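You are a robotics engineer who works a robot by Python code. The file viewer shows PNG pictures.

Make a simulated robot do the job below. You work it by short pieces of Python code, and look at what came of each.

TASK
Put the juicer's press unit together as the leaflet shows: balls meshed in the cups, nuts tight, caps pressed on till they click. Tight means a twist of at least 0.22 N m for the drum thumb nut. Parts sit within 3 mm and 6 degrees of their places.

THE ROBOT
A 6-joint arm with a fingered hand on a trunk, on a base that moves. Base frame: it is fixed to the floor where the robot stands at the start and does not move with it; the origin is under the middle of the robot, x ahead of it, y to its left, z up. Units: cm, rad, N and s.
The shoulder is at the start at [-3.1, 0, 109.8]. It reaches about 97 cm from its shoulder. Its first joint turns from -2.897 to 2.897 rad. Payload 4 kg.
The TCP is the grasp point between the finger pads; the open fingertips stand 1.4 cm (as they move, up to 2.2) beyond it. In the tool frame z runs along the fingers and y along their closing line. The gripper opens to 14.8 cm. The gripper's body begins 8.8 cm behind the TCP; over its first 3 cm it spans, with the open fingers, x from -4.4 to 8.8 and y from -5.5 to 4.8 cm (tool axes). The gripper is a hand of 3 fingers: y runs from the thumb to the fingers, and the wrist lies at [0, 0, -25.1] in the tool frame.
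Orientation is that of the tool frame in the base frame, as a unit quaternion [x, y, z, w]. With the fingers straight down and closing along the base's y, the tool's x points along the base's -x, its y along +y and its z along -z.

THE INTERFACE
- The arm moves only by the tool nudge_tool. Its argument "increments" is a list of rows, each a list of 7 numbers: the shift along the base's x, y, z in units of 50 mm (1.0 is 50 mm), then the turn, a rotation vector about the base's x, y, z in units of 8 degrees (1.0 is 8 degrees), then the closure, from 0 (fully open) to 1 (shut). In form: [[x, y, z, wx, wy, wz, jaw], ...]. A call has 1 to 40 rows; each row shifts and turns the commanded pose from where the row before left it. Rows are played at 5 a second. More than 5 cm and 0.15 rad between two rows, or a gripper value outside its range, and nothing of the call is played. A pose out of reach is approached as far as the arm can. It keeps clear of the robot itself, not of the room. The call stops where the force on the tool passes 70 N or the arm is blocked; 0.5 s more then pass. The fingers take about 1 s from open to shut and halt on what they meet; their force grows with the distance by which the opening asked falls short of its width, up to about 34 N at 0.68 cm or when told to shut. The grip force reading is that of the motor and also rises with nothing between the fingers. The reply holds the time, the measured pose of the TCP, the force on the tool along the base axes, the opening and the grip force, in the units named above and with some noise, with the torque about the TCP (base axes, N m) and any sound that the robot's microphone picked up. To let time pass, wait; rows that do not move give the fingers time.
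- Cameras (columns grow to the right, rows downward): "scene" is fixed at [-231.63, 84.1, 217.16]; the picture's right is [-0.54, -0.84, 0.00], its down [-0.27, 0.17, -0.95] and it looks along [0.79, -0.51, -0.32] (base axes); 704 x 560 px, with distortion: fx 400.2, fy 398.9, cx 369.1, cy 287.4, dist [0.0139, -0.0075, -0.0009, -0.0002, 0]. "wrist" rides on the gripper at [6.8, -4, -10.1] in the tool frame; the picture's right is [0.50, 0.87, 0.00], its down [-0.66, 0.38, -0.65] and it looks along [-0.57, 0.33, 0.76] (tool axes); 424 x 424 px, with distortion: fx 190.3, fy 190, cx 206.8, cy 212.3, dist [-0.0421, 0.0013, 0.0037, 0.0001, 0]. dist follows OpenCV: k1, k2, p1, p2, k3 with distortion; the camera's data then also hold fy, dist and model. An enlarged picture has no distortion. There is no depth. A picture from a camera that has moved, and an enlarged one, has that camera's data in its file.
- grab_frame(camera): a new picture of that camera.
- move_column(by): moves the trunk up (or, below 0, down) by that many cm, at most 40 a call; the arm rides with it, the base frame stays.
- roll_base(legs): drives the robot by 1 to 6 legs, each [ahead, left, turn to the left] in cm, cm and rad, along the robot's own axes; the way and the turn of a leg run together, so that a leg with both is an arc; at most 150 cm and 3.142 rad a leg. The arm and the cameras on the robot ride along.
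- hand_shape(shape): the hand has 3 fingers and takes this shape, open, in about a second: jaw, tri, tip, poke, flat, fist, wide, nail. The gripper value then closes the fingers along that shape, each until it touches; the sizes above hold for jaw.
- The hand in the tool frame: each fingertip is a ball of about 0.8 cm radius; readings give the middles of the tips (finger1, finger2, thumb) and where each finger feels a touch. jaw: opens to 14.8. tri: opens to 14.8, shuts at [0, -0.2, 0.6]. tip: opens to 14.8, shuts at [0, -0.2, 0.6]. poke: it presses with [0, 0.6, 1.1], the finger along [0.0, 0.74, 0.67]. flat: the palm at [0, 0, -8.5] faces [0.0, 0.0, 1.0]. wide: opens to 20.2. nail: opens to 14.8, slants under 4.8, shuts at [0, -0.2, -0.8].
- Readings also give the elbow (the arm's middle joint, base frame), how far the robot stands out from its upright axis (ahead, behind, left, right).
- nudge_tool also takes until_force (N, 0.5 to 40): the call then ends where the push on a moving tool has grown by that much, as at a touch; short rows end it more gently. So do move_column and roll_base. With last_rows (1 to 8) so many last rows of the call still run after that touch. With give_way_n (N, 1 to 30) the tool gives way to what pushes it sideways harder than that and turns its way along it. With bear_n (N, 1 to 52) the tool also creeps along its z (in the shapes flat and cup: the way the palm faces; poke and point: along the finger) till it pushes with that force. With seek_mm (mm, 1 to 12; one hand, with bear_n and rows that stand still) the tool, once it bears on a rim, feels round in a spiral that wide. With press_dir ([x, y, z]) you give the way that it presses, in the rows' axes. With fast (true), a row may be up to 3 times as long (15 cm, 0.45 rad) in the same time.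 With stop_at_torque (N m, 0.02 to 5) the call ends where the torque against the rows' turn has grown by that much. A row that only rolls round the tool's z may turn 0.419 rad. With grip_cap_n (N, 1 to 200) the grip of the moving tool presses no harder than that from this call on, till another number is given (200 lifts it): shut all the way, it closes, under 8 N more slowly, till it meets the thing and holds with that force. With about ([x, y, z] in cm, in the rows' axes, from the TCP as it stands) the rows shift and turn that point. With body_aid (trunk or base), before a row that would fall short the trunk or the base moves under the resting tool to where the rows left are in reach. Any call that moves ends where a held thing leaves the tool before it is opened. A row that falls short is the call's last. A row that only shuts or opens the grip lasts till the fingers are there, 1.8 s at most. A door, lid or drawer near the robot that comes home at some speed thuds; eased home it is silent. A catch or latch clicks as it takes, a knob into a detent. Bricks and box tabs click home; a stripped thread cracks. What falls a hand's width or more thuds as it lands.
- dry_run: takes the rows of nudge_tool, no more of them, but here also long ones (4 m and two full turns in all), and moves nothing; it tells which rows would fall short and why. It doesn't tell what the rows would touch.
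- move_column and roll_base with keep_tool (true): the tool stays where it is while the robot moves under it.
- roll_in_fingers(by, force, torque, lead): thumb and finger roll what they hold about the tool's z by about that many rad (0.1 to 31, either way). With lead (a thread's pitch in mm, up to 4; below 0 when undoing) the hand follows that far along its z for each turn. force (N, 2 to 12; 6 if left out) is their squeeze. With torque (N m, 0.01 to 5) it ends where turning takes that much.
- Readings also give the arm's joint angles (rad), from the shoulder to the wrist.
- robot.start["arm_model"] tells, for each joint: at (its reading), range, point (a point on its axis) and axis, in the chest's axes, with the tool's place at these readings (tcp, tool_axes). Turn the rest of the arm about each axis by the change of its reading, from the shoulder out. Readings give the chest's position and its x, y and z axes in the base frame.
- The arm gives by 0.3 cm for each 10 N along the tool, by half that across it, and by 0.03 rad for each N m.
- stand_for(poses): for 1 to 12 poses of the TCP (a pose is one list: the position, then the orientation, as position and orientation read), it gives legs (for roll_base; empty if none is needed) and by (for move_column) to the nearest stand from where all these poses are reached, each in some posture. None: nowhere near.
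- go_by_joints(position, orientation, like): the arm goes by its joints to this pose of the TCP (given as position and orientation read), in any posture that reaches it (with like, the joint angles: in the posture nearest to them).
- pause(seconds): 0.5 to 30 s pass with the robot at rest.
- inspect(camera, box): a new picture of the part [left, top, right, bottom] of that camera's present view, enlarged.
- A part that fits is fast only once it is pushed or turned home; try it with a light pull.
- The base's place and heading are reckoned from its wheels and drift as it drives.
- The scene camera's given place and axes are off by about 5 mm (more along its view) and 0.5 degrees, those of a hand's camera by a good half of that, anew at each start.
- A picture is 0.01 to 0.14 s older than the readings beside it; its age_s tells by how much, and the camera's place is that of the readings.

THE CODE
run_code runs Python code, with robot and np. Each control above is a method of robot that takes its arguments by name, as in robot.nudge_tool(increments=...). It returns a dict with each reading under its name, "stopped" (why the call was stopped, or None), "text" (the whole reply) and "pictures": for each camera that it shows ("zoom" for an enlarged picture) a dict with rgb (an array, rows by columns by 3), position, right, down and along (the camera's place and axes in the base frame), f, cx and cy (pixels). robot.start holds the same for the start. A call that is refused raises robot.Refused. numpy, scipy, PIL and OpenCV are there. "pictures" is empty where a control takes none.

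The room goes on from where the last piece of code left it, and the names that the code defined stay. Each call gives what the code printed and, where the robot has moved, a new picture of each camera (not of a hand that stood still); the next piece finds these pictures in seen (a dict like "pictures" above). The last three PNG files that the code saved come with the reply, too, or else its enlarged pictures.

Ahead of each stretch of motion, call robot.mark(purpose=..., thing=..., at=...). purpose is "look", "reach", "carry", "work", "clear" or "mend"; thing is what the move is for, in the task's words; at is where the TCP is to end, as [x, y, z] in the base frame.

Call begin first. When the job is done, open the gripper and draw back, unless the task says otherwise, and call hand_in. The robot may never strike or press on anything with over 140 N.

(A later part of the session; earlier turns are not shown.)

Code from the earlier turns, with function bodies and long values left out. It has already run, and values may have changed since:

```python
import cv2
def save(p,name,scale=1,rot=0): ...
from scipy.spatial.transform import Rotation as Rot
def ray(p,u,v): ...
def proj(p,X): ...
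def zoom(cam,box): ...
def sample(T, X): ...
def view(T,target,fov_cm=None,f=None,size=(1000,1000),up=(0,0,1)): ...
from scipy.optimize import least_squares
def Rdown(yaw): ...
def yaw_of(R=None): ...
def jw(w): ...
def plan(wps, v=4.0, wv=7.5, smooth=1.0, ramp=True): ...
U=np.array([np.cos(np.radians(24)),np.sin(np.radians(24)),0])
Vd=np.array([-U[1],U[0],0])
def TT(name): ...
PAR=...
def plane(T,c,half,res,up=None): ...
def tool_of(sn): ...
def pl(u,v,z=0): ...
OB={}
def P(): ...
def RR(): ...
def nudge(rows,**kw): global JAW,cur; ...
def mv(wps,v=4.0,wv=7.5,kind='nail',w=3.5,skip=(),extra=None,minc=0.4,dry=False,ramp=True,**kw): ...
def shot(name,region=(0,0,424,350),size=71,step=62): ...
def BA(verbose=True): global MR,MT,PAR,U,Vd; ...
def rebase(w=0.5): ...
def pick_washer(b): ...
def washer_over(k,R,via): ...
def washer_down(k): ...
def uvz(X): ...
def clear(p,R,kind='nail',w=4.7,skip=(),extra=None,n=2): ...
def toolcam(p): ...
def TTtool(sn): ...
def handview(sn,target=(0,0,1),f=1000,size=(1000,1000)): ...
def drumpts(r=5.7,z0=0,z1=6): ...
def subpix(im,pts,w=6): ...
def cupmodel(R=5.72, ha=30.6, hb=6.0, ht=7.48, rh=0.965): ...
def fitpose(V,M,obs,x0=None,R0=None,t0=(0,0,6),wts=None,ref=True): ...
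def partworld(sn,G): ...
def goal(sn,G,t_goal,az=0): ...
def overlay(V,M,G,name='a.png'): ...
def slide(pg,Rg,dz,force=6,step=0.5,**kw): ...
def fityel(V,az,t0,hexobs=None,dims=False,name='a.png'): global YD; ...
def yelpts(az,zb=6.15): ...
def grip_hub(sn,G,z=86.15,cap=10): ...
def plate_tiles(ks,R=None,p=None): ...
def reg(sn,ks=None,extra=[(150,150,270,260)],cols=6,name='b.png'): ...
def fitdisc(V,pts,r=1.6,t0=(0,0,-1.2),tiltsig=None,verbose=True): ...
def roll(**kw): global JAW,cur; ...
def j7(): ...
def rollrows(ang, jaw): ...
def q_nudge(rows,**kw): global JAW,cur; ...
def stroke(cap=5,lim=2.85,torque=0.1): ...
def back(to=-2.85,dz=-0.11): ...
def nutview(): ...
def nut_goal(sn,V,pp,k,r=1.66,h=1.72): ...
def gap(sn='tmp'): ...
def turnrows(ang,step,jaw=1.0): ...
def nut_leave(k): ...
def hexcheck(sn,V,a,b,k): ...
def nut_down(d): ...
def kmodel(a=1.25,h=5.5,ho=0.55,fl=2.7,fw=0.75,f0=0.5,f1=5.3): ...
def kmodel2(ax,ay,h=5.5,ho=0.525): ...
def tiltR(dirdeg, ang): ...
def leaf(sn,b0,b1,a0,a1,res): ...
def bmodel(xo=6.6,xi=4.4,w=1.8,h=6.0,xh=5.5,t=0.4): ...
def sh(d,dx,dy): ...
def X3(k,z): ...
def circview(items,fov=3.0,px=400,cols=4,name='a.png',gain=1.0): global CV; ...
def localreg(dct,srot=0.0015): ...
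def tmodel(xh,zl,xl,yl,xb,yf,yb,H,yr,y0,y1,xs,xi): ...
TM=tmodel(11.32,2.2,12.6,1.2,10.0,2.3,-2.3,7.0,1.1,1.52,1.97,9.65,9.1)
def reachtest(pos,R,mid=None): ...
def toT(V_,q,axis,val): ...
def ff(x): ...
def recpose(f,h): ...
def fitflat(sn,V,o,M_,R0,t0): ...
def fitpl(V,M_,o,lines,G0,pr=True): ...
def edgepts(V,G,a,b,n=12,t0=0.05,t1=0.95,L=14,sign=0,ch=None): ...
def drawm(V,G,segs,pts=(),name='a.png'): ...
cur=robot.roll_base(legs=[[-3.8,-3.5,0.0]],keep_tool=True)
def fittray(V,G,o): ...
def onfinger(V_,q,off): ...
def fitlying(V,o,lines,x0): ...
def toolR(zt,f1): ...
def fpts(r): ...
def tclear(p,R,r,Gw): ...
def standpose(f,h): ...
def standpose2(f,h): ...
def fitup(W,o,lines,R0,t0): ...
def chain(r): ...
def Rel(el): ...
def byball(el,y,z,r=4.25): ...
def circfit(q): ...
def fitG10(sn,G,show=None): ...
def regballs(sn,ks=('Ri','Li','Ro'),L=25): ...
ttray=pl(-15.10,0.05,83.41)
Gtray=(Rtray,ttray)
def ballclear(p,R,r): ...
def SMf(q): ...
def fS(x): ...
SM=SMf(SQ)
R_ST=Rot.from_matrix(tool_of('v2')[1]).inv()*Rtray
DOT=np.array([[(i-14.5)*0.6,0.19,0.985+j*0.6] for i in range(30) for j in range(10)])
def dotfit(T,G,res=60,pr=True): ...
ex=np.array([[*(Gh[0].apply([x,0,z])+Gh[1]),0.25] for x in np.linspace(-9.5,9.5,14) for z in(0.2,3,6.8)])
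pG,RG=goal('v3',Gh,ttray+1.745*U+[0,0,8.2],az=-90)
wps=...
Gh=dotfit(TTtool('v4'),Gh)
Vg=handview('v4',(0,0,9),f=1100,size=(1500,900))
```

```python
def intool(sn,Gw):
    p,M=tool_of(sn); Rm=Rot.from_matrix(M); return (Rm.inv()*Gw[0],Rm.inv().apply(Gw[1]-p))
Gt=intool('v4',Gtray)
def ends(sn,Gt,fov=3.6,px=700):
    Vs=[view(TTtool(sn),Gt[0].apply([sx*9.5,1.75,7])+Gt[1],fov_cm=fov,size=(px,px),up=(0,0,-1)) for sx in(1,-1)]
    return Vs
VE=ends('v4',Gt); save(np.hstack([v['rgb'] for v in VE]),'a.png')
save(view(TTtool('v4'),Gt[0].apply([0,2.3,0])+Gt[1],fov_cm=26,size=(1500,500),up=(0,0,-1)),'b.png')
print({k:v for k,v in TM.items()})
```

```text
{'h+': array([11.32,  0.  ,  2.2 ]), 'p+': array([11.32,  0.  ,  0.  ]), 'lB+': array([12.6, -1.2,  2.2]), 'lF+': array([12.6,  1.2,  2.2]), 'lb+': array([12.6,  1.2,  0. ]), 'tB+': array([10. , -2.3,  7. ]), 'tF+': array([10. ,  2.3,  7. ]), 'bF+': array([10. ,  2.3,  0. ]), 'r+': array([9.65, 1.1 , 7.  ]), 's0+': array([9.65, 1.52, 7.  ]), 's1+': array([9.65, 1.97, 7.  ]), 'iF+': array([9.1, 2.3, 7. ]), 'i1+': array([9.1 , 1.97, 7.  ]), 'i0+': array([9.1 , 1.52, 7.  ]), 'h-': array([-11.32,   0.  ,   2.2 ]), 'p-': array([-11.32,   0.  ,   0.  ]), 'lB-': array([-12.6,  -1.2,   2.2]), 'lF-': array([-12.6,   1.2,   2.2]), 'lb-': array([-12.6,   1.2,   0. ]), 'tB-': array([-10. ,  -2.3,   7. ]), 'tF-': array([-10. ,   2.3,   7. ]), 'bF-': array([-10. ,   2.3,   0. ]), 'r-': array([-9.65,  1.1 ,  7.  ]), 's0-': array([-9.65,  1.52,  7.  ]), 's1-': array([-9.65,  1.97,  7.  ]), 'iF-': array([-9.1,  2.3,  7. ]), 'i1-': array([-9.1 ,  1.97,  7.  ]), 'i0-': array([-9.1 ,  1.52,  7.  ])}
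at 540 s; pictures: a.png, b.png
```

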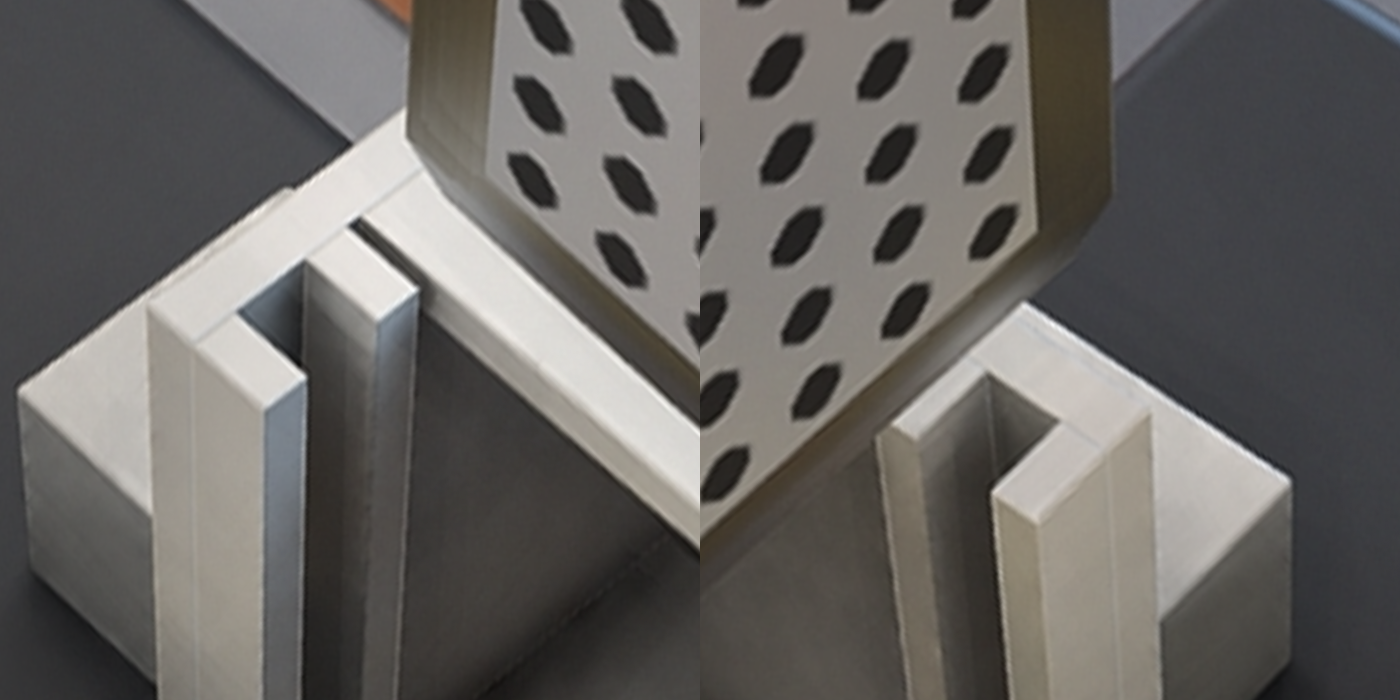

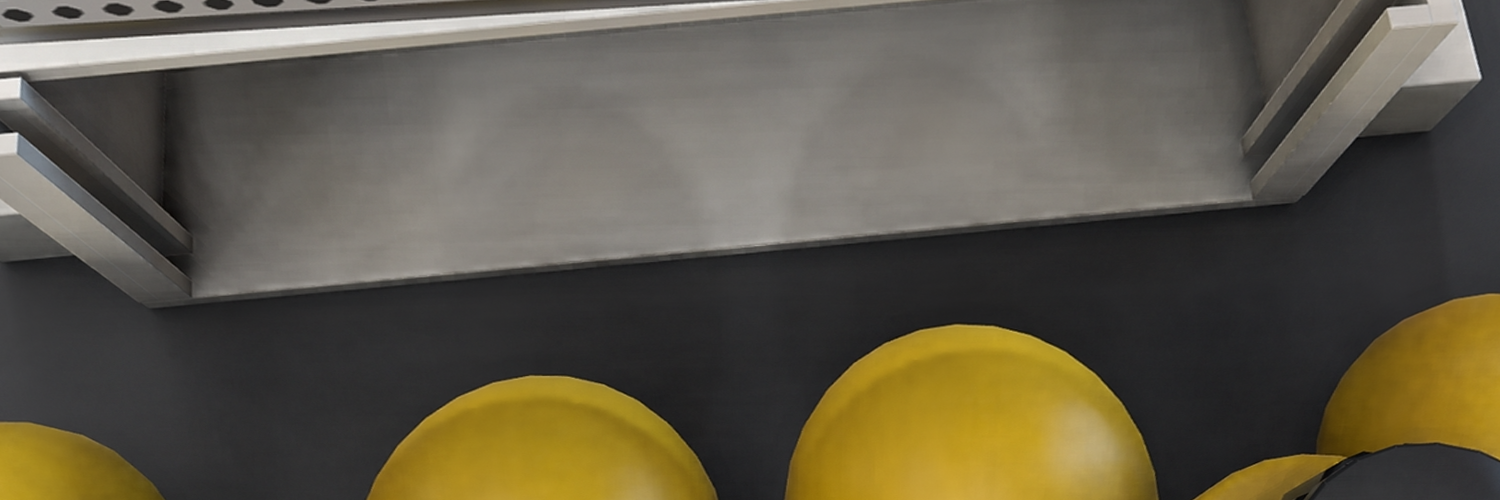

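```python
Vb=view(TTtool('v4'),Gt[0].apply([0,2.3,0])+Gt[1],fov_cm=26,size=(1500,500),up=(0,0,-1))
def fitmulti(obs,M,G,pri=None):
    def f(x):
        R=G[0]*Rot.from_rotvec(x[:3]); e=[]
        for V_,o,sg in obs:
            for k,q in o.items(): e+=list((proj(V_,R.apply(M[k])+x[3:])-q)/sg)
        if pri: e+=list(x[:2]/np.radians(pri))
        return np.array(e)
    s=least_squares(f,np.r_[0,0,0,G[1]],loss='soft_l1'); print('rot',np.degrees(s.x[:3]).round(2),'dt',(s.x[3:]-G[1]).round(3),'res',s.fun.round(1))
    return G[0]*Rot.from_rotvec(s.x[:3]),s.x[3:]
oR={'tF+':(148,303),'iF+':(264,412),'i1+':(305,376),'s1+':(235,311),'s0+':(306,260),'i0+':(377,322),'lF+':(18,393)}
oL={k:(x-700,y) for k,(x,y) in {'tF-':(1149,408),'iF-':(1035,524),'i1-':(993,492),'s1-':(1060,422),'s0-':(987,374),'i0-':(917,441),'lF-':(1291,483)}.items()}
Gt2=fitmulti([(VE[0],oR,3),(VE[1],oL,3),(Vb,{'bF+':(154,306),'bF-':(1296,201)},2)],TM,Gt,pri=0.25)
partworld('v4',Gt2)
def onplane(V_,q,G,z):
    d=G[0].inv().apply(ray(V_,*q)); o=G[0].inv().apply(np.array(V_['position'])-G[1]); return o+d*(z-o[2])/d[2]
for V_,o in((VE[0],oR),(VE[1],oL)):
    for k,q in o.items(): print(k,onplane(V_,q,Gt2,TM[k][2]).round(3))
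def rel(Gt,Gh):
    R=Gt[0].inv()*Gh[0]; t=Gt[0].inv().apply(Gh[1]-Gt[1]); print('sieve in tray: t',t.round(3),'rot',np.degrees(R.as_rotvec()).round(2),'ends',(R.apply([9.56,0,0])+t).round(2),(R.apply([-9.56,0,0])+t).round(2)); return R,t
Rr,tr=rel(Gt2,Gh)
for V_,q,sx in((VE[0],(406,136),1),(VE[1],(413,194),-1)):
    d=Gh[0].inv().apply(ray(V_,*q)); o=Gh[0].inv().apply(np.array(V_['position'])-Gh[1]); print('taper corner',(o+d*(0.19-o[1])/d[1]).round(3))
```

```text
rot [-0.1   0.03 -0.19] dt [0.263 0.346 0.046] res [-0.4  0.7  0.4 -0.2  2.4 -0.4  1.5 -0.3 -1.1  0.5 -0.5  1.1 -0.2 -1.7
  0.1  0.4  0.   0.4 -2.5 -0.5 -1.4 -0.7  0.6  0.1  0.5  1.   0.6 -1.7
 -2.7  0.7  0.3  0.4 -0.4  0.1]
v4 tool [35.62 24.79 99.9 ] part origin [33.658 23.294 83.37 ] uv [-15.079  -0.385] az(plate) -90.19 axis tilt deg (U,V) [ 0.1  -0.03]
tF+ [10.006  2.287  7.   ]
iF+ [9.102 2.307 7.   ]
i1+ [9.12  2.003 7.   ]
s1+ [9.662 1.991 7.   ]
s0+ [9.645 1.5   7.   ]
i0+ [9.109 1.5   7.   ]
lF+ [12.567  1.222  2.2  ]
tF- [-10.005   2.293   7.   ]
iF- [-9.105  2.295  7.   ]
i1- [-9.118  2.006  7.   ]
s1- [-9.655  1.995  7.   ]
s0- [-9.646  1.511  7.   ]
i0- [-9.109  1.503  7.   ]
lF- [-12.562   1.215   2.2  ]
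sieve in tray: t [-0.56   1.554  8.166] rot [-0.43 -0.44 -1.73] ends [8.99 1.26 8.24] [-10.12   1.84   8.09]
taper corner [9.562 0.19  0.444]
taper corner [-9.537  0.19   0.433]
at 540 s; pictures: none, as the robot has not moved
```

```python
for sx,a in((1,'+'),(-1,'-')):
    TM['s0'+a][1]=1.5; TM['i0'+a][1]=1.5; TM['s1'+a][1]=2.0; TM['i1'+a][1]=2.0; TM['lF'+a][0]=sx*12.565; TM['lF'+a][1]=1.22
    for k in('i0','i1','iF'): TM[k+a][0]=sx*9.11
def relgoal(Gt,Gh,t):
    RT=Gt[0]*Gh[0].inv(); tT=Gt[0].apply(t)+Gt[1]-RT.apply(Gh[1]); pn=P()+RR().apply(tT); Rn=RR()*RT
    print('delta',(pn-P()).round(2),np.degrees((Rn*RR().inv()).as_rotvec()).round(2)); return pn,Rn,(RT,tT)
pn,Rn,T_=relgoal(Gt2,Gh,[0,1.75,7.3])
nudge(plan([(pn,Rn,1)],v=0.5,wv=1.0,ramp=False)+[[0,0,0,0,0,0,1]])
print(cur['fingertips'],cur.get('touch'))
shot('v5',(60,100,360,260))
Gh=dotfit(TTtool('v5'),Gh)
Gt=(T_[0].inv()*Gt2[0],T_[0].inv().apply(Gt2[1]-T_[1]))
VE=ends('v5',Gt); 
def marks(V_,G,M,ks):
    im=V_['rgb'].copy()
    for k in ks:
        q=proj(V_,G[0].apply(M[k])+G[1]); cv2.circle(im,(int(round(q[0])),int(round(q[1]))),2,(255,0,0),-1)
    return im
save(np.hstack([marks(v,Gt,TM,[k+a for k in('tF','iF','i1','s1','s0','i0','lF')]) for v,a in zip(VE,'+-')]),'a.png')
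```

```text
delta [ 0.36 -0.5  -0.86] [ 0.59 -0.22  1.73]
t 541.1 p [35.97, 24.58, 99.17] yaw 170.7 tilt [-0.024 -0.02 ] F [0.4, 0.1, -2.0] T [0.0, -0.01, -0.02] w 0.97 g 16.2  
    touch: [-, [-1.22, 0.65, 0.53], [-0.28, -0.31, 0.57]]
    joints allow a turn about the tool's z of: [0.524, -5.411]
    meas-cmd [-0.09 -0.1  -0.13] [-0.29 -0.26 -0.33]
[[0.61, 0.21, 0.08], [-1.66, 1.0, 0.54], [-0.02, -0.75, 0.5]] [None, [-1.22, 0.65, 0.53], [-0.28, -0.31, 0.57]]
dots 250 rms mrad 0.15 rot [1.59 0.37 2.34] t [-0.472  0.214  8.392]
at 541 s; pictures: scene, wrist, a.png
```

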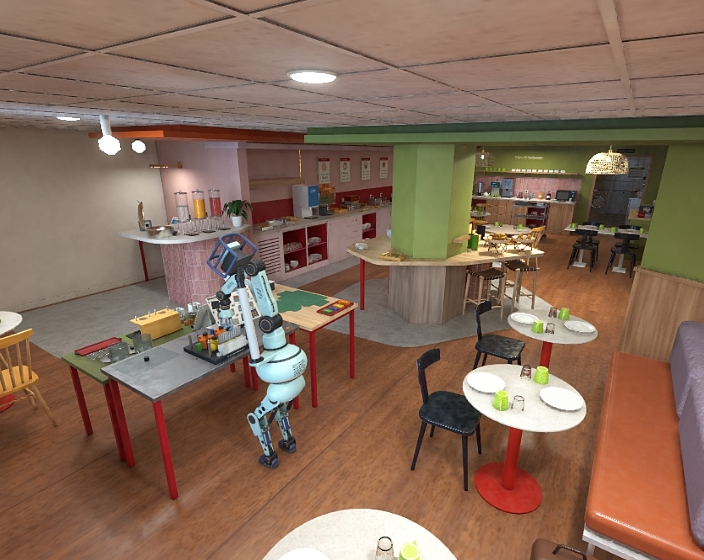

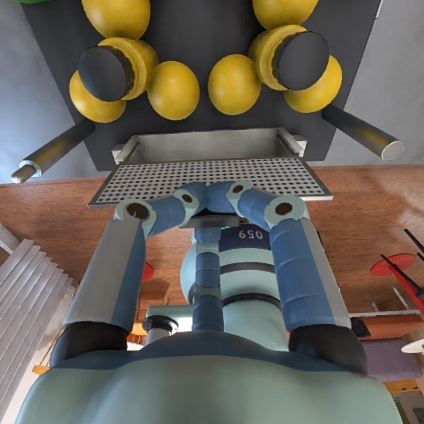

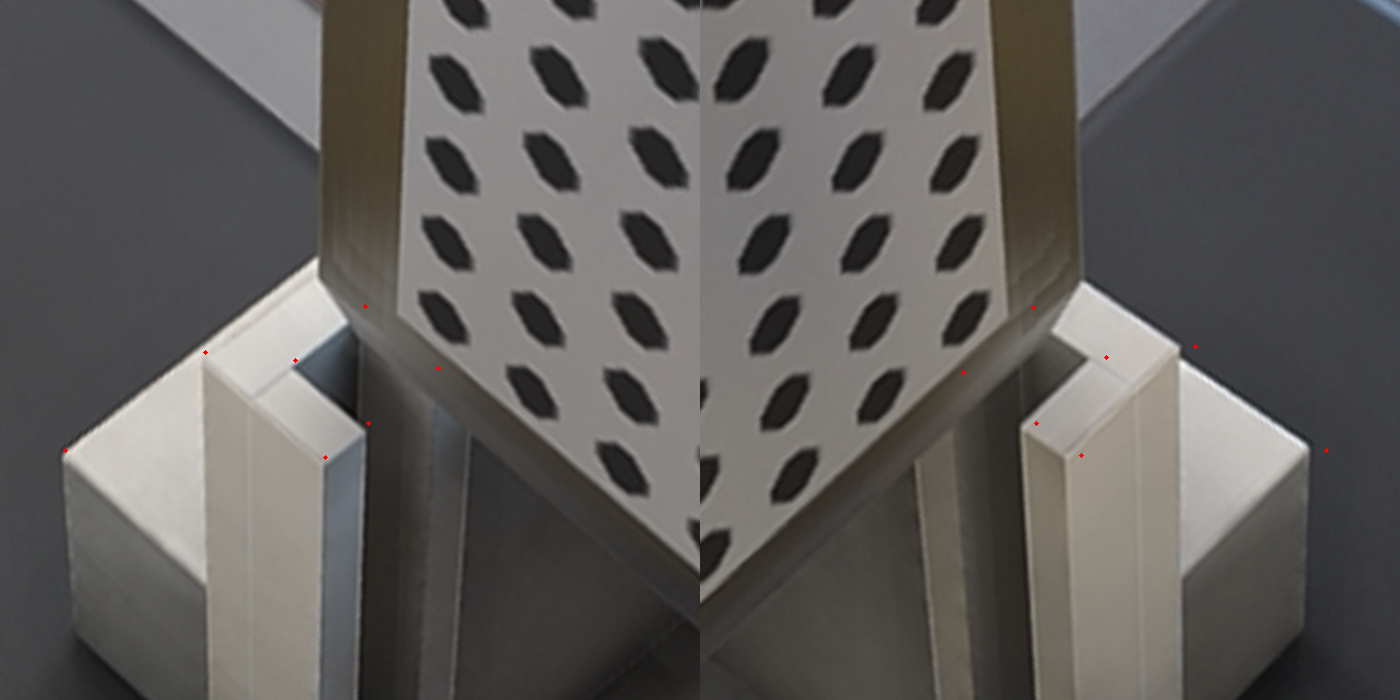

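```python
oR={'tF+':(202,358),'iF+':(323,465),'i1+':(365,429),'s1+':(291,365),'lF+':(63,457)}
oL={k:(x-700,y) for k,(x,y) in {'tF-':(1180,348),'iF-':(1066,458),'i1-':(1022,426),'s1-':(1089,358),'lF-':(1310,448)}.items()}
Gt2=fitmulti([(VE[0],oR,3),(VE[1],oL,3)],TM,Gt,pri=0.25)
Rr,tr=rel(Gt2,Gh)
for V_,q,sx in((VE[0],(318,276),1),(VE[1],(383,281),-1)):
    d=Gh[0].inv().apply(ray(V_,*q)); o=Gh[0].inv().apply(np.array(V_['position'])-Gh[1]); print('taper corner',(o+d*(0.19-o[1])/d[1]).round(3))
pn,Rn,T_=relgoal(Gt2,Gh,[0,1.75,7.3])
print(partworld('v5',Gt2))
```

```text
rot [-0.07  0.06  0.24] dt [-0.029  0.049  0.076] res [ 0.2  0.4 -0.2 -0.6 -0.1  0.1  0.2  0.5 -0.1 -0.4 -0.4 -0.1 -0.1 -0.4
 -0.2 -0.2  0.5  0.5  0.3  0.3 -0.3  0.2]
sieve in tray: t [-0.032  1.793  7.375] rot [ 0.08 -0.06 -0.33] ends [9.53 1.74 7.39] [-9.59  1.85  7.36]
taper corner [9.567 0.19  0.452]
taper corner [-9.543  0.19   0.424]
delta [-0.01 -0.05 -0.08] [0.03 0.1  0.33]
v5 tool [36.05 24.52 99.09] part origin [33.7   23.491 83.346] uv [-14.962  -0.222] az(plate) -90.21 axis tilt deg (U,V) [ 0.12 -0.06]
(array([33.69953613, 23.49063736, 83.34611098]), Rotation.from_matrix(array([[ 3.94742301e-01,  9.18788909e-01,  2.33578926e-03],
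                            [-9.18791298e-01,  3.94743633e-01, -1.20276724e-04],
                            [-1.03254686e-03, -2.09862454e-03,  9.99997265e-01]])))
at 541 s; pictures: none, as the robot has not moved
```

```python
p1=pn.copy()
rows=plan([(p1,Rn,1)],ramp=False)+[[0,0,-z/5,0,0,0,1] for z in(0.2,0.25,0.3,0.3)]
nudge(rows,until_force=4)
print(cur['fingertips'],cur.get('touch'))
shot('v6',(60,100,360,260))
Gh=dotfit(TTtool('v6'),Gh)
def pred(sn0,sn1,G):
    p0,M0=tool_of(sn0); R0=Rot.from_matrix(M0); return intool(sn1,(R0*G[0],p0+R0.apply(G[1])))
Gt=pred('v5','v6',Gt2); rel(Gt,Gh)
VE=ends('v6',Gt); save(np.hstack([marks(v,Gt,TM,[k+a for k in('tF','iF','i1','s1','lF')]) for v,a in zip(VE,'+-')]),'a.png')
```

```text
t 542.4 p [35.98, 24.6, 97.86] yaw 171.3 tilt [-0.022 -0.02 ] F [-0.2, 0.5, -1.5] T [0.02, -0.01, 0.01] w 0.97 g 16.4  
    touch: [-, [-1.21, 0.6, 0.54], [-0.18, -0.37, 0.48]]
    joints allow a turn about the tool's z of: [0.524, -5.236]
    meas-cmd [-0.06 -0.04 -0.31] [-0.32 -0.47 -0.08]
[[0.61, 0.21, 0.08], [-1.66, 1.0, 0.54], [-0.02, -0.75, 0.5]] [None, [-1.21, 0.6, 0.54], [-0.18, -0.37, 0.48]]
dots 250 rms mrad 0.14 rot [1.62 0.28 2.25] t [-0.462  0.213  8.397]
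sieve in tray: t [-4.000e-03  1.638e+00  6.249e+00] rot [ 0.05 -0.16  0.1 ] ends [9.56 1.66 6.28] [-9.56  1.62  6.22]
at 542 s; pictures: scene, wrist, a.png
```

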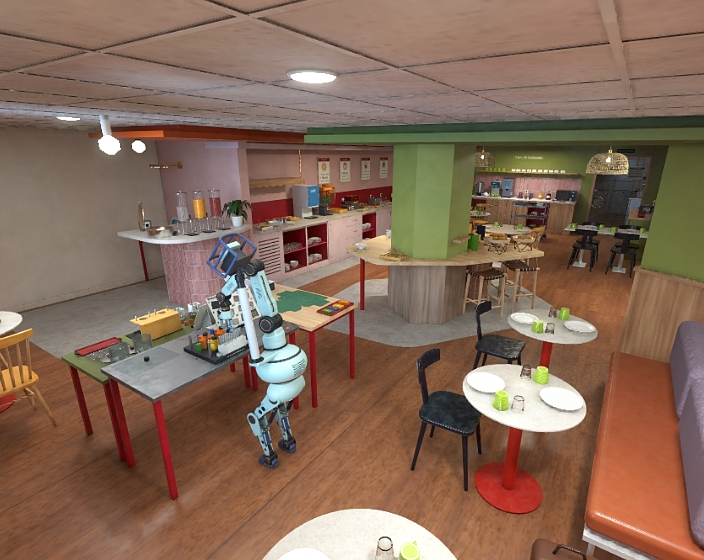

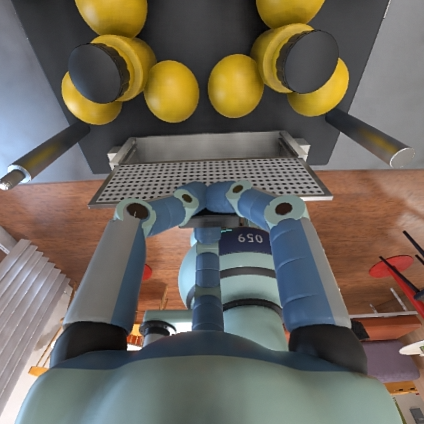

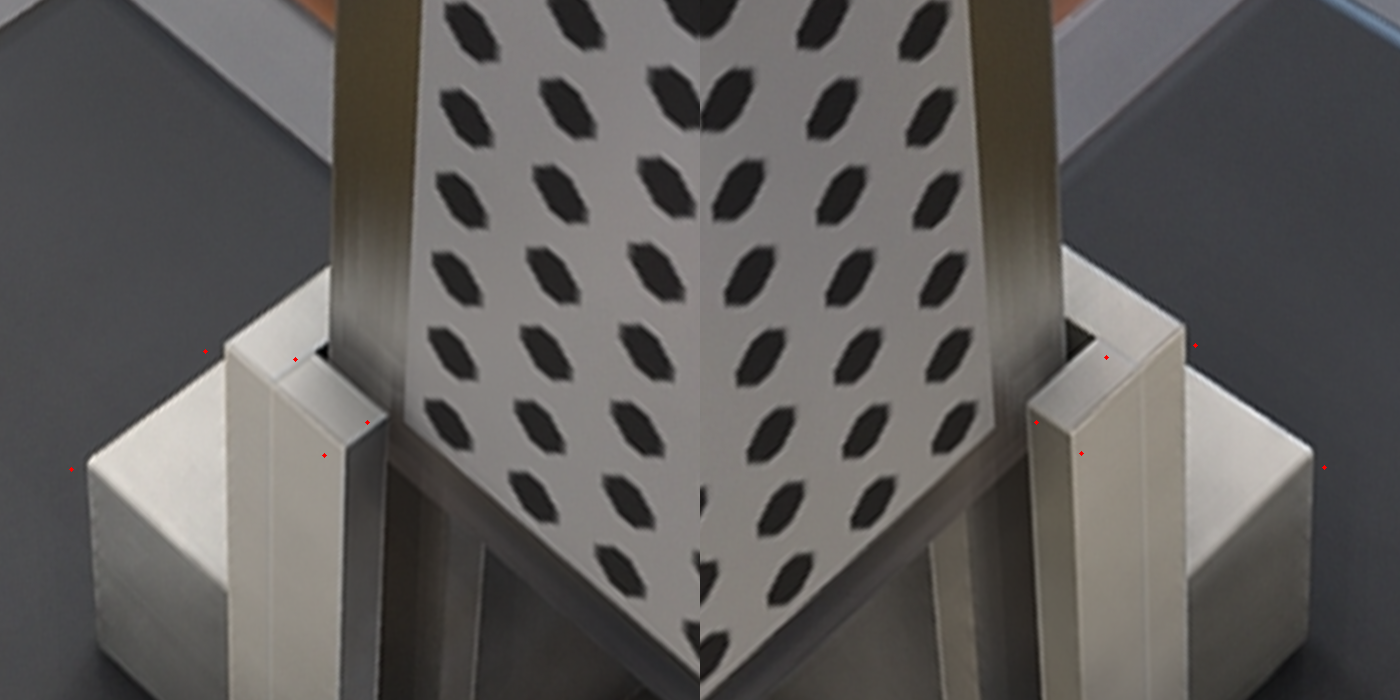

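```python
oR={'tF+':(225,346),'iF+':(346,448),'i1+':(388,414),'s1+':(314,350),'lF+':(87,463)}
oL={k:(x-700,y) for k,(x,y) in {'tF-':(1186,327),'iF-':(1072,434),'i1-':(1028,403),'s1-':(1095,337),'lF-':(1314,451)}.items()}
Gt2=fitmulti([(VE[0],oR,3),(VE[1],oL,3)],TM,Gt,pri=0.25); Rr,tr=rel(Gt2,Gh)
D=tr[2]-0.35; print('to go',D)
steps=[0.5]*int((D-0.4)/0.5); steps+=[D-0.3-sum(steps)]+[0.15]*5
nudge([[0,0,-z/5,0,0,0,1] for z in steps],until_force=4)
print(cur['fingertips'],cur.get('touch'))
shot('v7',(40,80,380,260))
Gh=dotfit(TTtool('v7'),Gh)
Gt=pred('v6','v7',Gt2); rel(Gt,Gh)
save(handview('v7',(0,0,6),f=1100,size=(1500,900)),'b.png')
VE=ends('v7',Gt); save(np.hstack([marks(v,Gt,TM,[k+a for k in('tF','iF','i1','s1','lF')]) for v,a in zip(VE,'+-')]),'a.png')
```

```text
rot [-0.05 -0.04  0.05] dt [-0.116  0.018 -0.023] res [ 0.2 -0.7 -0.5 -0.1 -0.2  0.2  0.2  0.7  0.1 -0.1 -0.4 -0.2 -0.1 -0.2
 -0.2 -0.1  0.5  0.3  0.2  0.2 -0.2 -0.1]
sieve in tray: t [0.048 1.739 6.224] rot [ 0.1  -0.13  0.06] ends [9.61 1.75 6.25] [-9.51  1.73  6.2 ]
to go 5.874430882695276
t 545.8 p [36.0, 24.72, 92.21] yaw 171.3 tilt [-0.022 -0.02 ] F [-0.3, 0.4, 0.4] T [0.03, 0.01, -0.03] w 0.97 g 15.4 STOP stopped in row 14: the force on the tool changed by as much as was asked; the commanded pose now lies on the row's line, as far along as the tool got
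    touch: [-, [-1.3, 0.59, 0.55], [-0.2, -0.44, 0.48]]
    joints allow a turn about the tool's z of: [0.524, -5.411]
    stopped in row 14: the force on the tool changed by as much as was asked; the commanded pose now lies on the row's line, as far along as the tool got
[[0.61, 0.21, 0.08], [-1.66, 1.0, 0.54], [-0.02, -0.75, 0.5]] [None, [-1.3, 0.59, 0.55], [-0.2, -0.44, 0.48]]
dots 233 rms mrad 0.15 rot [1.33 0.34 2.35] t [-0.5    0.22   8.376]
sieve in tray: t [-0.047  1.877  0.359] rot [-0.2   0.03  0.07] ends [9.51 1.89 0.35] [-9.61  1.86  0.36]
at 546 s; pictures: scene, wrist, b.png, a.png
```

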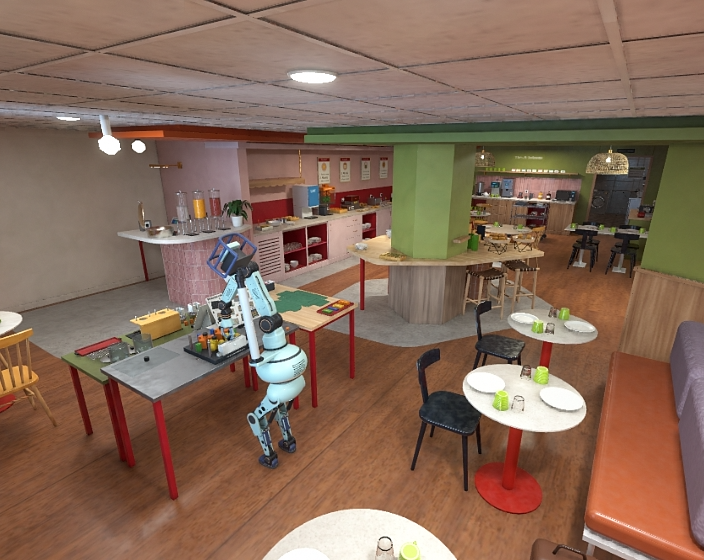

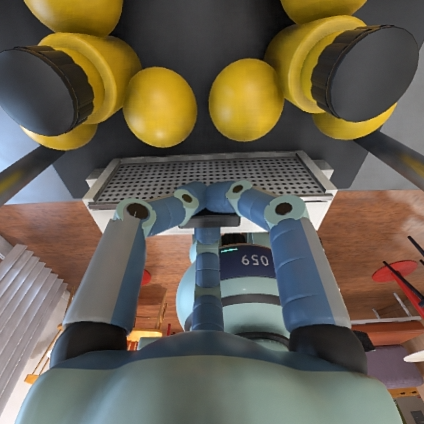

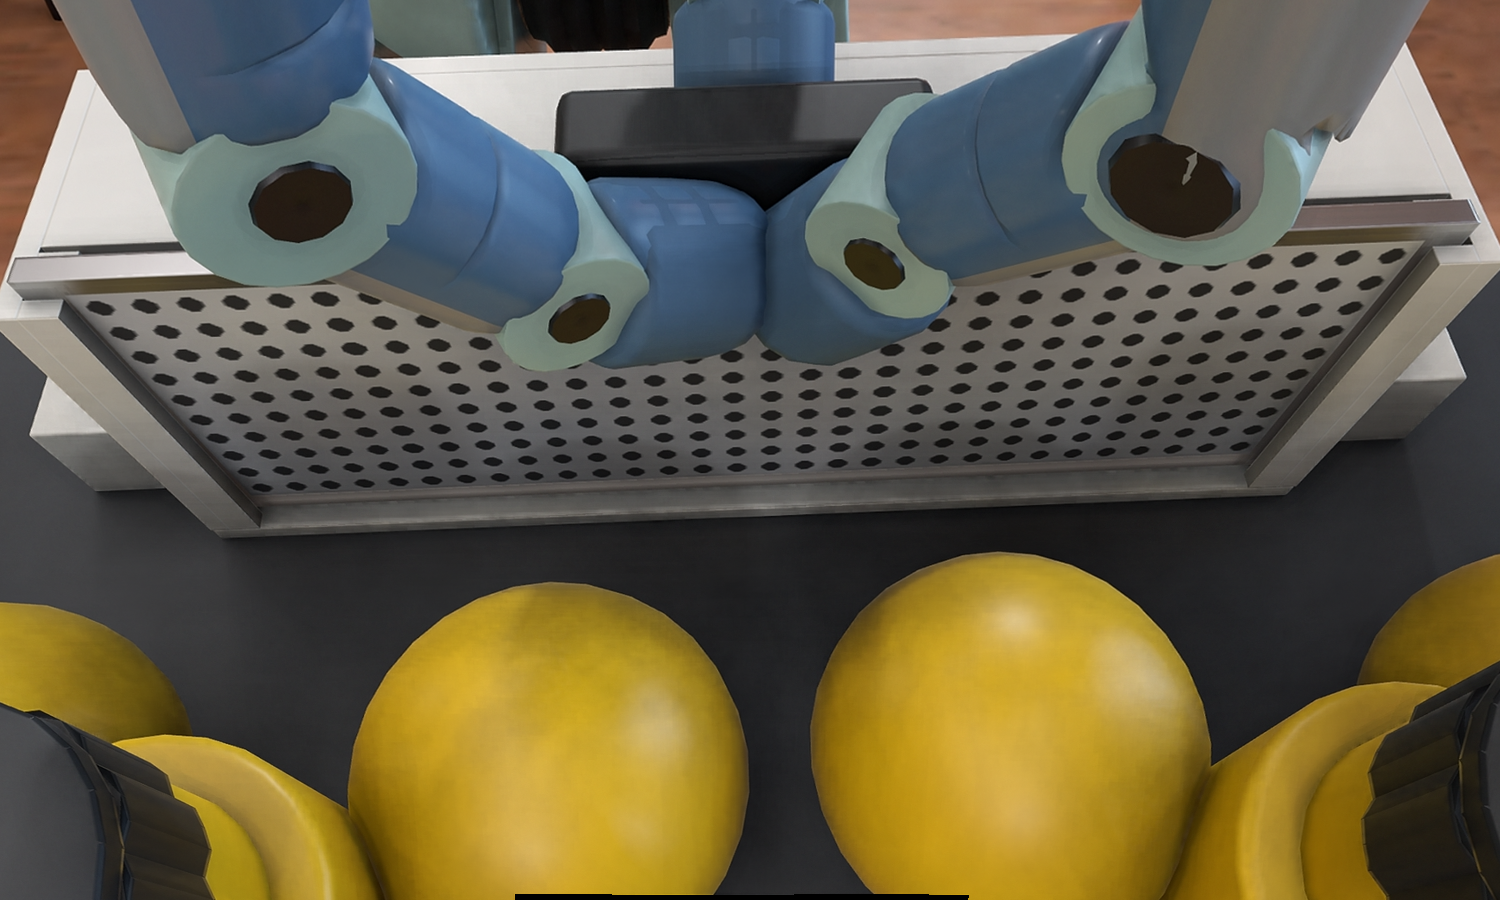

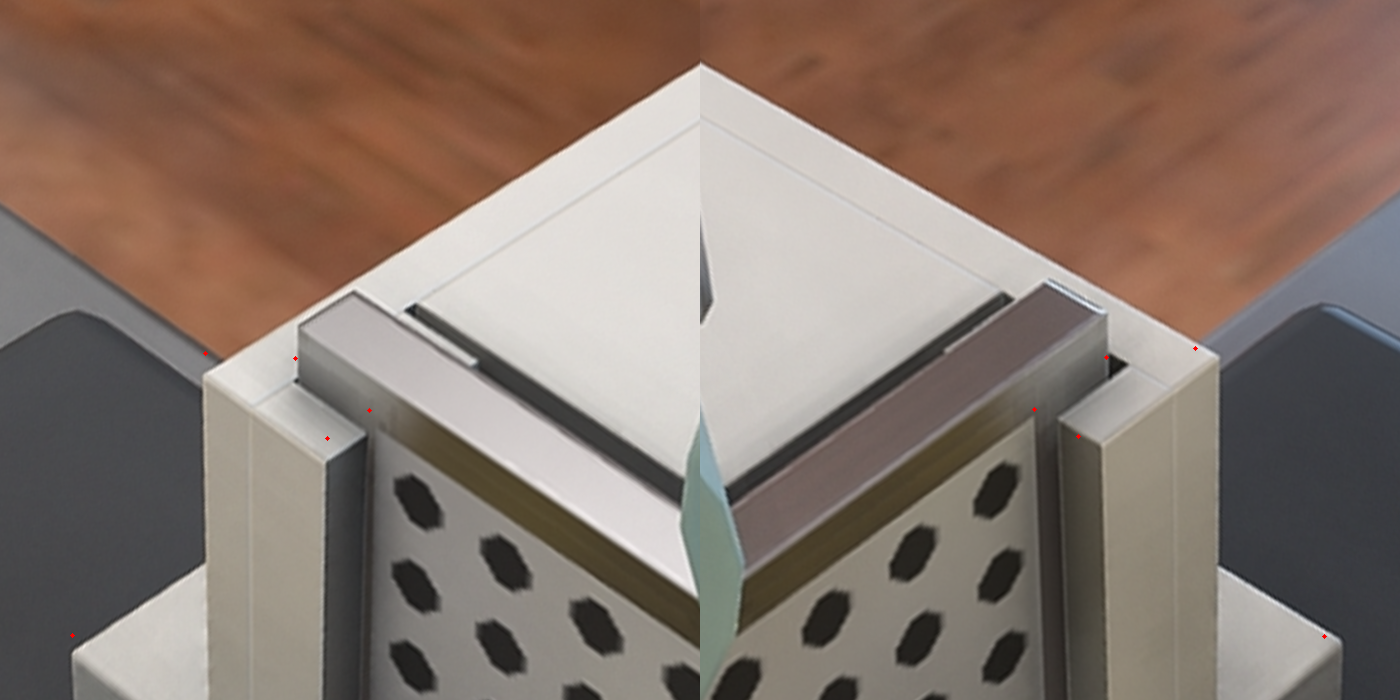

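```python
oR={'tF+':(203,376),'iF+':(326,462),'i1+':(365,433),'s1+':(293,381),'lF+':(73,653)}
oL={k:(x-700,y) for k,(x,y) in {'tF-':(1219,356),'iF-':(1100,445),'i1-':(1059,419),'s1-':(1130,363),'lF-':(1343,640)}.items()}
Gt2=fitmulti([(VE[0],oR,3),(VE[1],oL,3)],TM,Gt,pri=0.25); Rr,tr=rel(Gt2,Gh); partworld('v7',Gt2)
ims=[]
for sn in ['s1','s17','b0','b1']:
    im,_=plane(TT(sn),pl(24.8,39.45,80.3),(22,17),16); im=im.copy(); cv2.putText(im,sn+str(uvz(TT(sn)[0]['position'])),(5,18),0,.6,(0,255,0),2); ims.append(im)
save(np.vstack([np.hstack(ims[:2]),np.hstack(ims[2:])]),'a.png')
sc=robot.grab_frame(camera='scene')['pictures']['scene']; q=proj(sc,pl(15,30,83)); print(q)
save(zoom('scene',[q[0]-65,q[1]-45,q[0]+65,q[1]+55]),'b.png',1.8)
```

```text
rot [-0.1   0.11 -0.09] dt [ 0.024 -0.11   0.047] res [ 0.1 -0.1 -0.5 -0.1  0.7  0.1 -0.1  0.2 -0.1  0.  -0.2  0.   0.7 -0.3
 -0.3 -0.4 -0.2  0.5  0.1  0.3 -0.4  0.4]
sieve in tray: t [0.029 1.798 0.412] rot [-0.09 -0.08  0.17] ends [9.59 1.83 0.43] [-9.53  1.77  0.4 ]
v7 tool [36.02 24.57 92.08] part origin [33.623 23.595 83.322] uv [-14.991  -0.095] az(plate) -90.26 axis tilt deg (U,V) [ 0.28 -0.13]
[173.49894091 355.9161192 ]
at 546 s; pictures: a.png, b.png
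```

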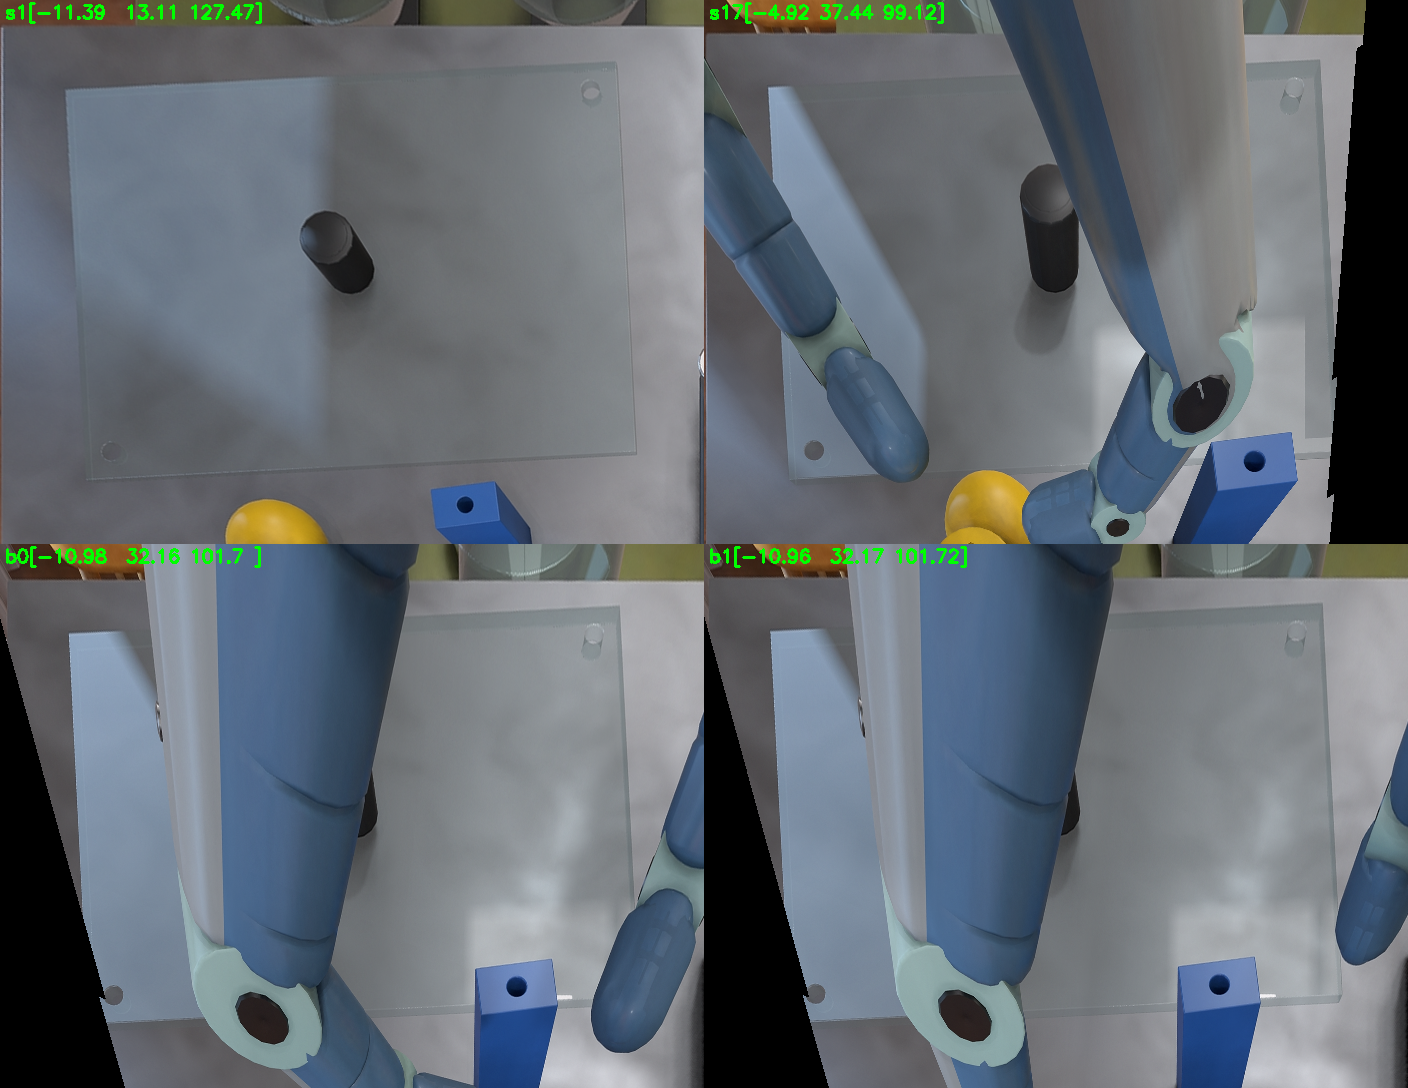

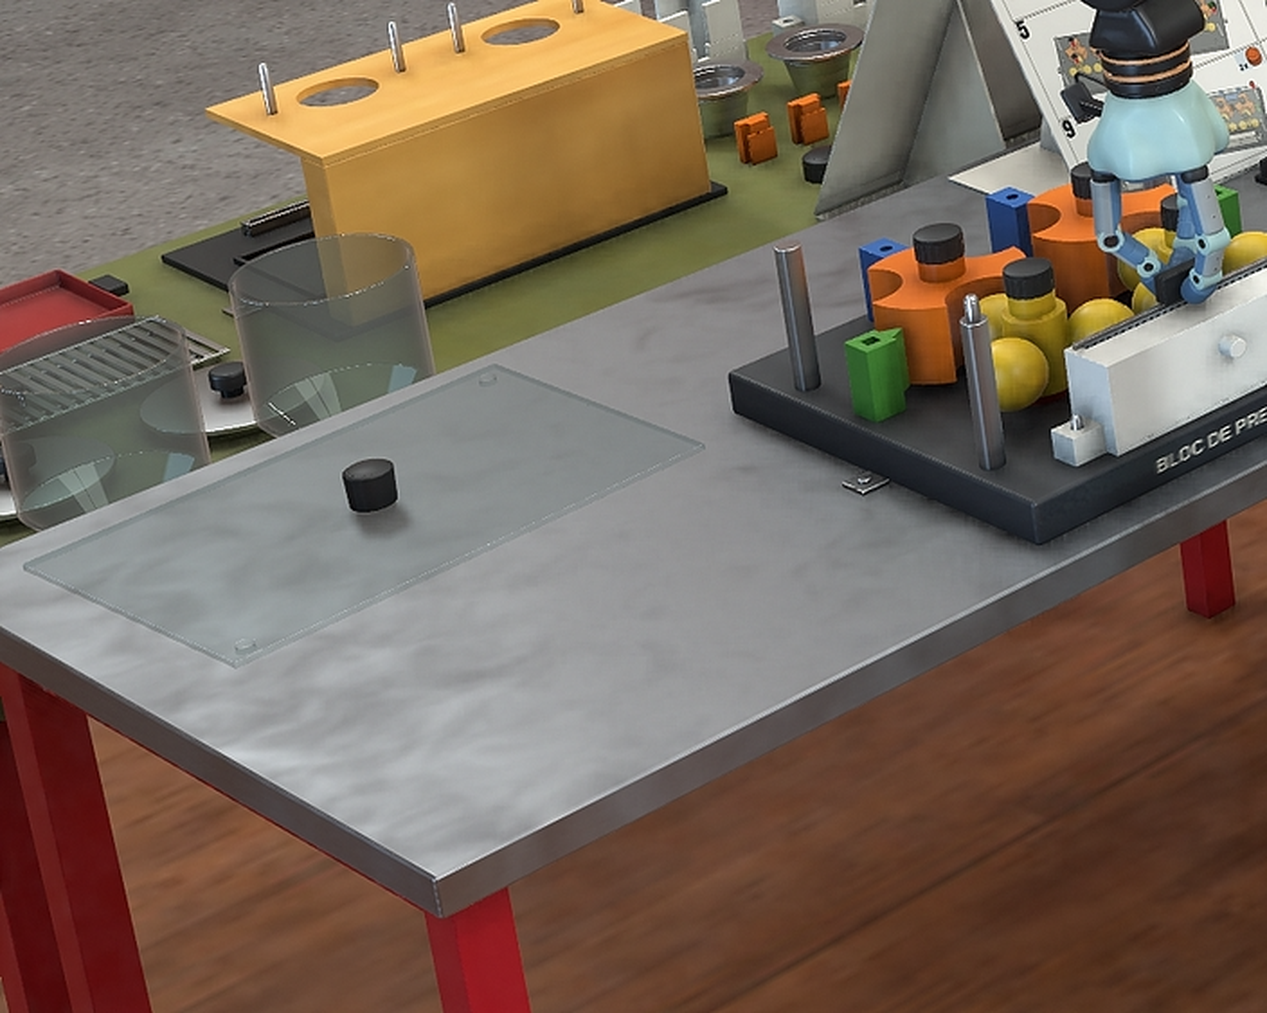

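```python
OB['sv']=(*pl(-13.35,0)[:2],PAR['th'],0.2,9.6,90.8); OB['svh']=(*pl(-13.35,0)[:2],PAR['th'],0.52,2.15,92.95)
p0=P(); R0=RR()
robot.mark(purpose='clear',thing='sieve',at=[float(x) for x in pl(-10.5,3.5,101)])
nudge([[0,0,0,0,0,0,j] for j in (0.93,0.82,jw(4.6),jw(5.0))])
tips=np.array(cur['fingertips']); print(np.hypot(tips[:,0],tips[:,1]))
assert np.hypot(tips[:,0],tips[:,1]).min()>2.9
mv([(p0+[0,0,3.5],R0,jw(5.2)),(pl(-10.5,3.5,101),Rdown(-172),jw(5.6))],v=3,kind='jaw',w=5,minc=0.2)
shot('v8',(0,0,424,350))
save(view(TT('v8'),pl(-11,0,88),fov_cm=36,size=(1400,900)),'a.png')
pz=lambda p,yaw:[float(x) for x in list(p)+list(Rdown(yaw).as_quat())]
off=-9.5*U-16.3*Vd
for nm,p_,y in(('pick',pl(24.8,39.45,82),-140),('lift',pl(20,37,100),-140),('place',pl(-0.58,0,97),-143),('LN',pl(-11.1,15.52,97),-100),('LNh',pl(-11.1,15.52,103),-100),('RF',pl(9.95,-15.5,97),-100),('c1',np.r_[57.9,0.6,81],-100),('c2',np.r_[51.33,-24.8,81],-100)):
    print(nm,robot.stand_for(poses=[pz(p_+off,y)])['text'][:110].replace('\n',' | '))
```

```text
t 547.6 p [36.0, 24.72, 92.21] yaw 171.3 tilt [-0.022 -0.02 ] F [0.4, -0.7, 0.5] T [0.0, 0.01, 0.0] w 5.05 g 0.2  
    mean force: [-0.02, 0.07, 0.3]
    joints allow a turn about the tool's z of: [0.524, -5.411]
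    meas-cmd [0. 0. 0.] [0. 0. 0.]
[3.24228315 3.25006154 3.32037648]
clear [(0.89, 'svh', [36.0, 24.7, 92.9]), (1.07, 'tray', [36.0, 24.7, 92.9]), (1.57, 'dLN240', [36.0, 24.7, 92.9])] rows 5
t 549.1 p [36.23, 28.56, 101.08] yaw -171.9 tilt [-0.006  0.004] F [0.2, -0.6, 0.0] T [0.03, -0.04, 0.0] w 5.58 g 0.0  
    joints allow a turn about the tool's z of: [0.698, -5.061]
    meas-cmd [-0.08 -0.12  0.08] [0.2  0.36 0.14]
pick legs: [[15.0, 0.0, 0.0]] | by: 0.0
lift legs: [[7.5, 7.5, 0.0]] | by: 0.0
place legs: [] | by: 0.0
LN legs: [] | by: 0.0
LNh legs: [] | by: 0.0
RF legs: [] | by: 0.0
c1 legs: [] | by: 0.0
c2 legs: [[0.0, -7.5, 0.0]] | by: 0.0
at 549 s; pictures: scene, wrist, a.png
```

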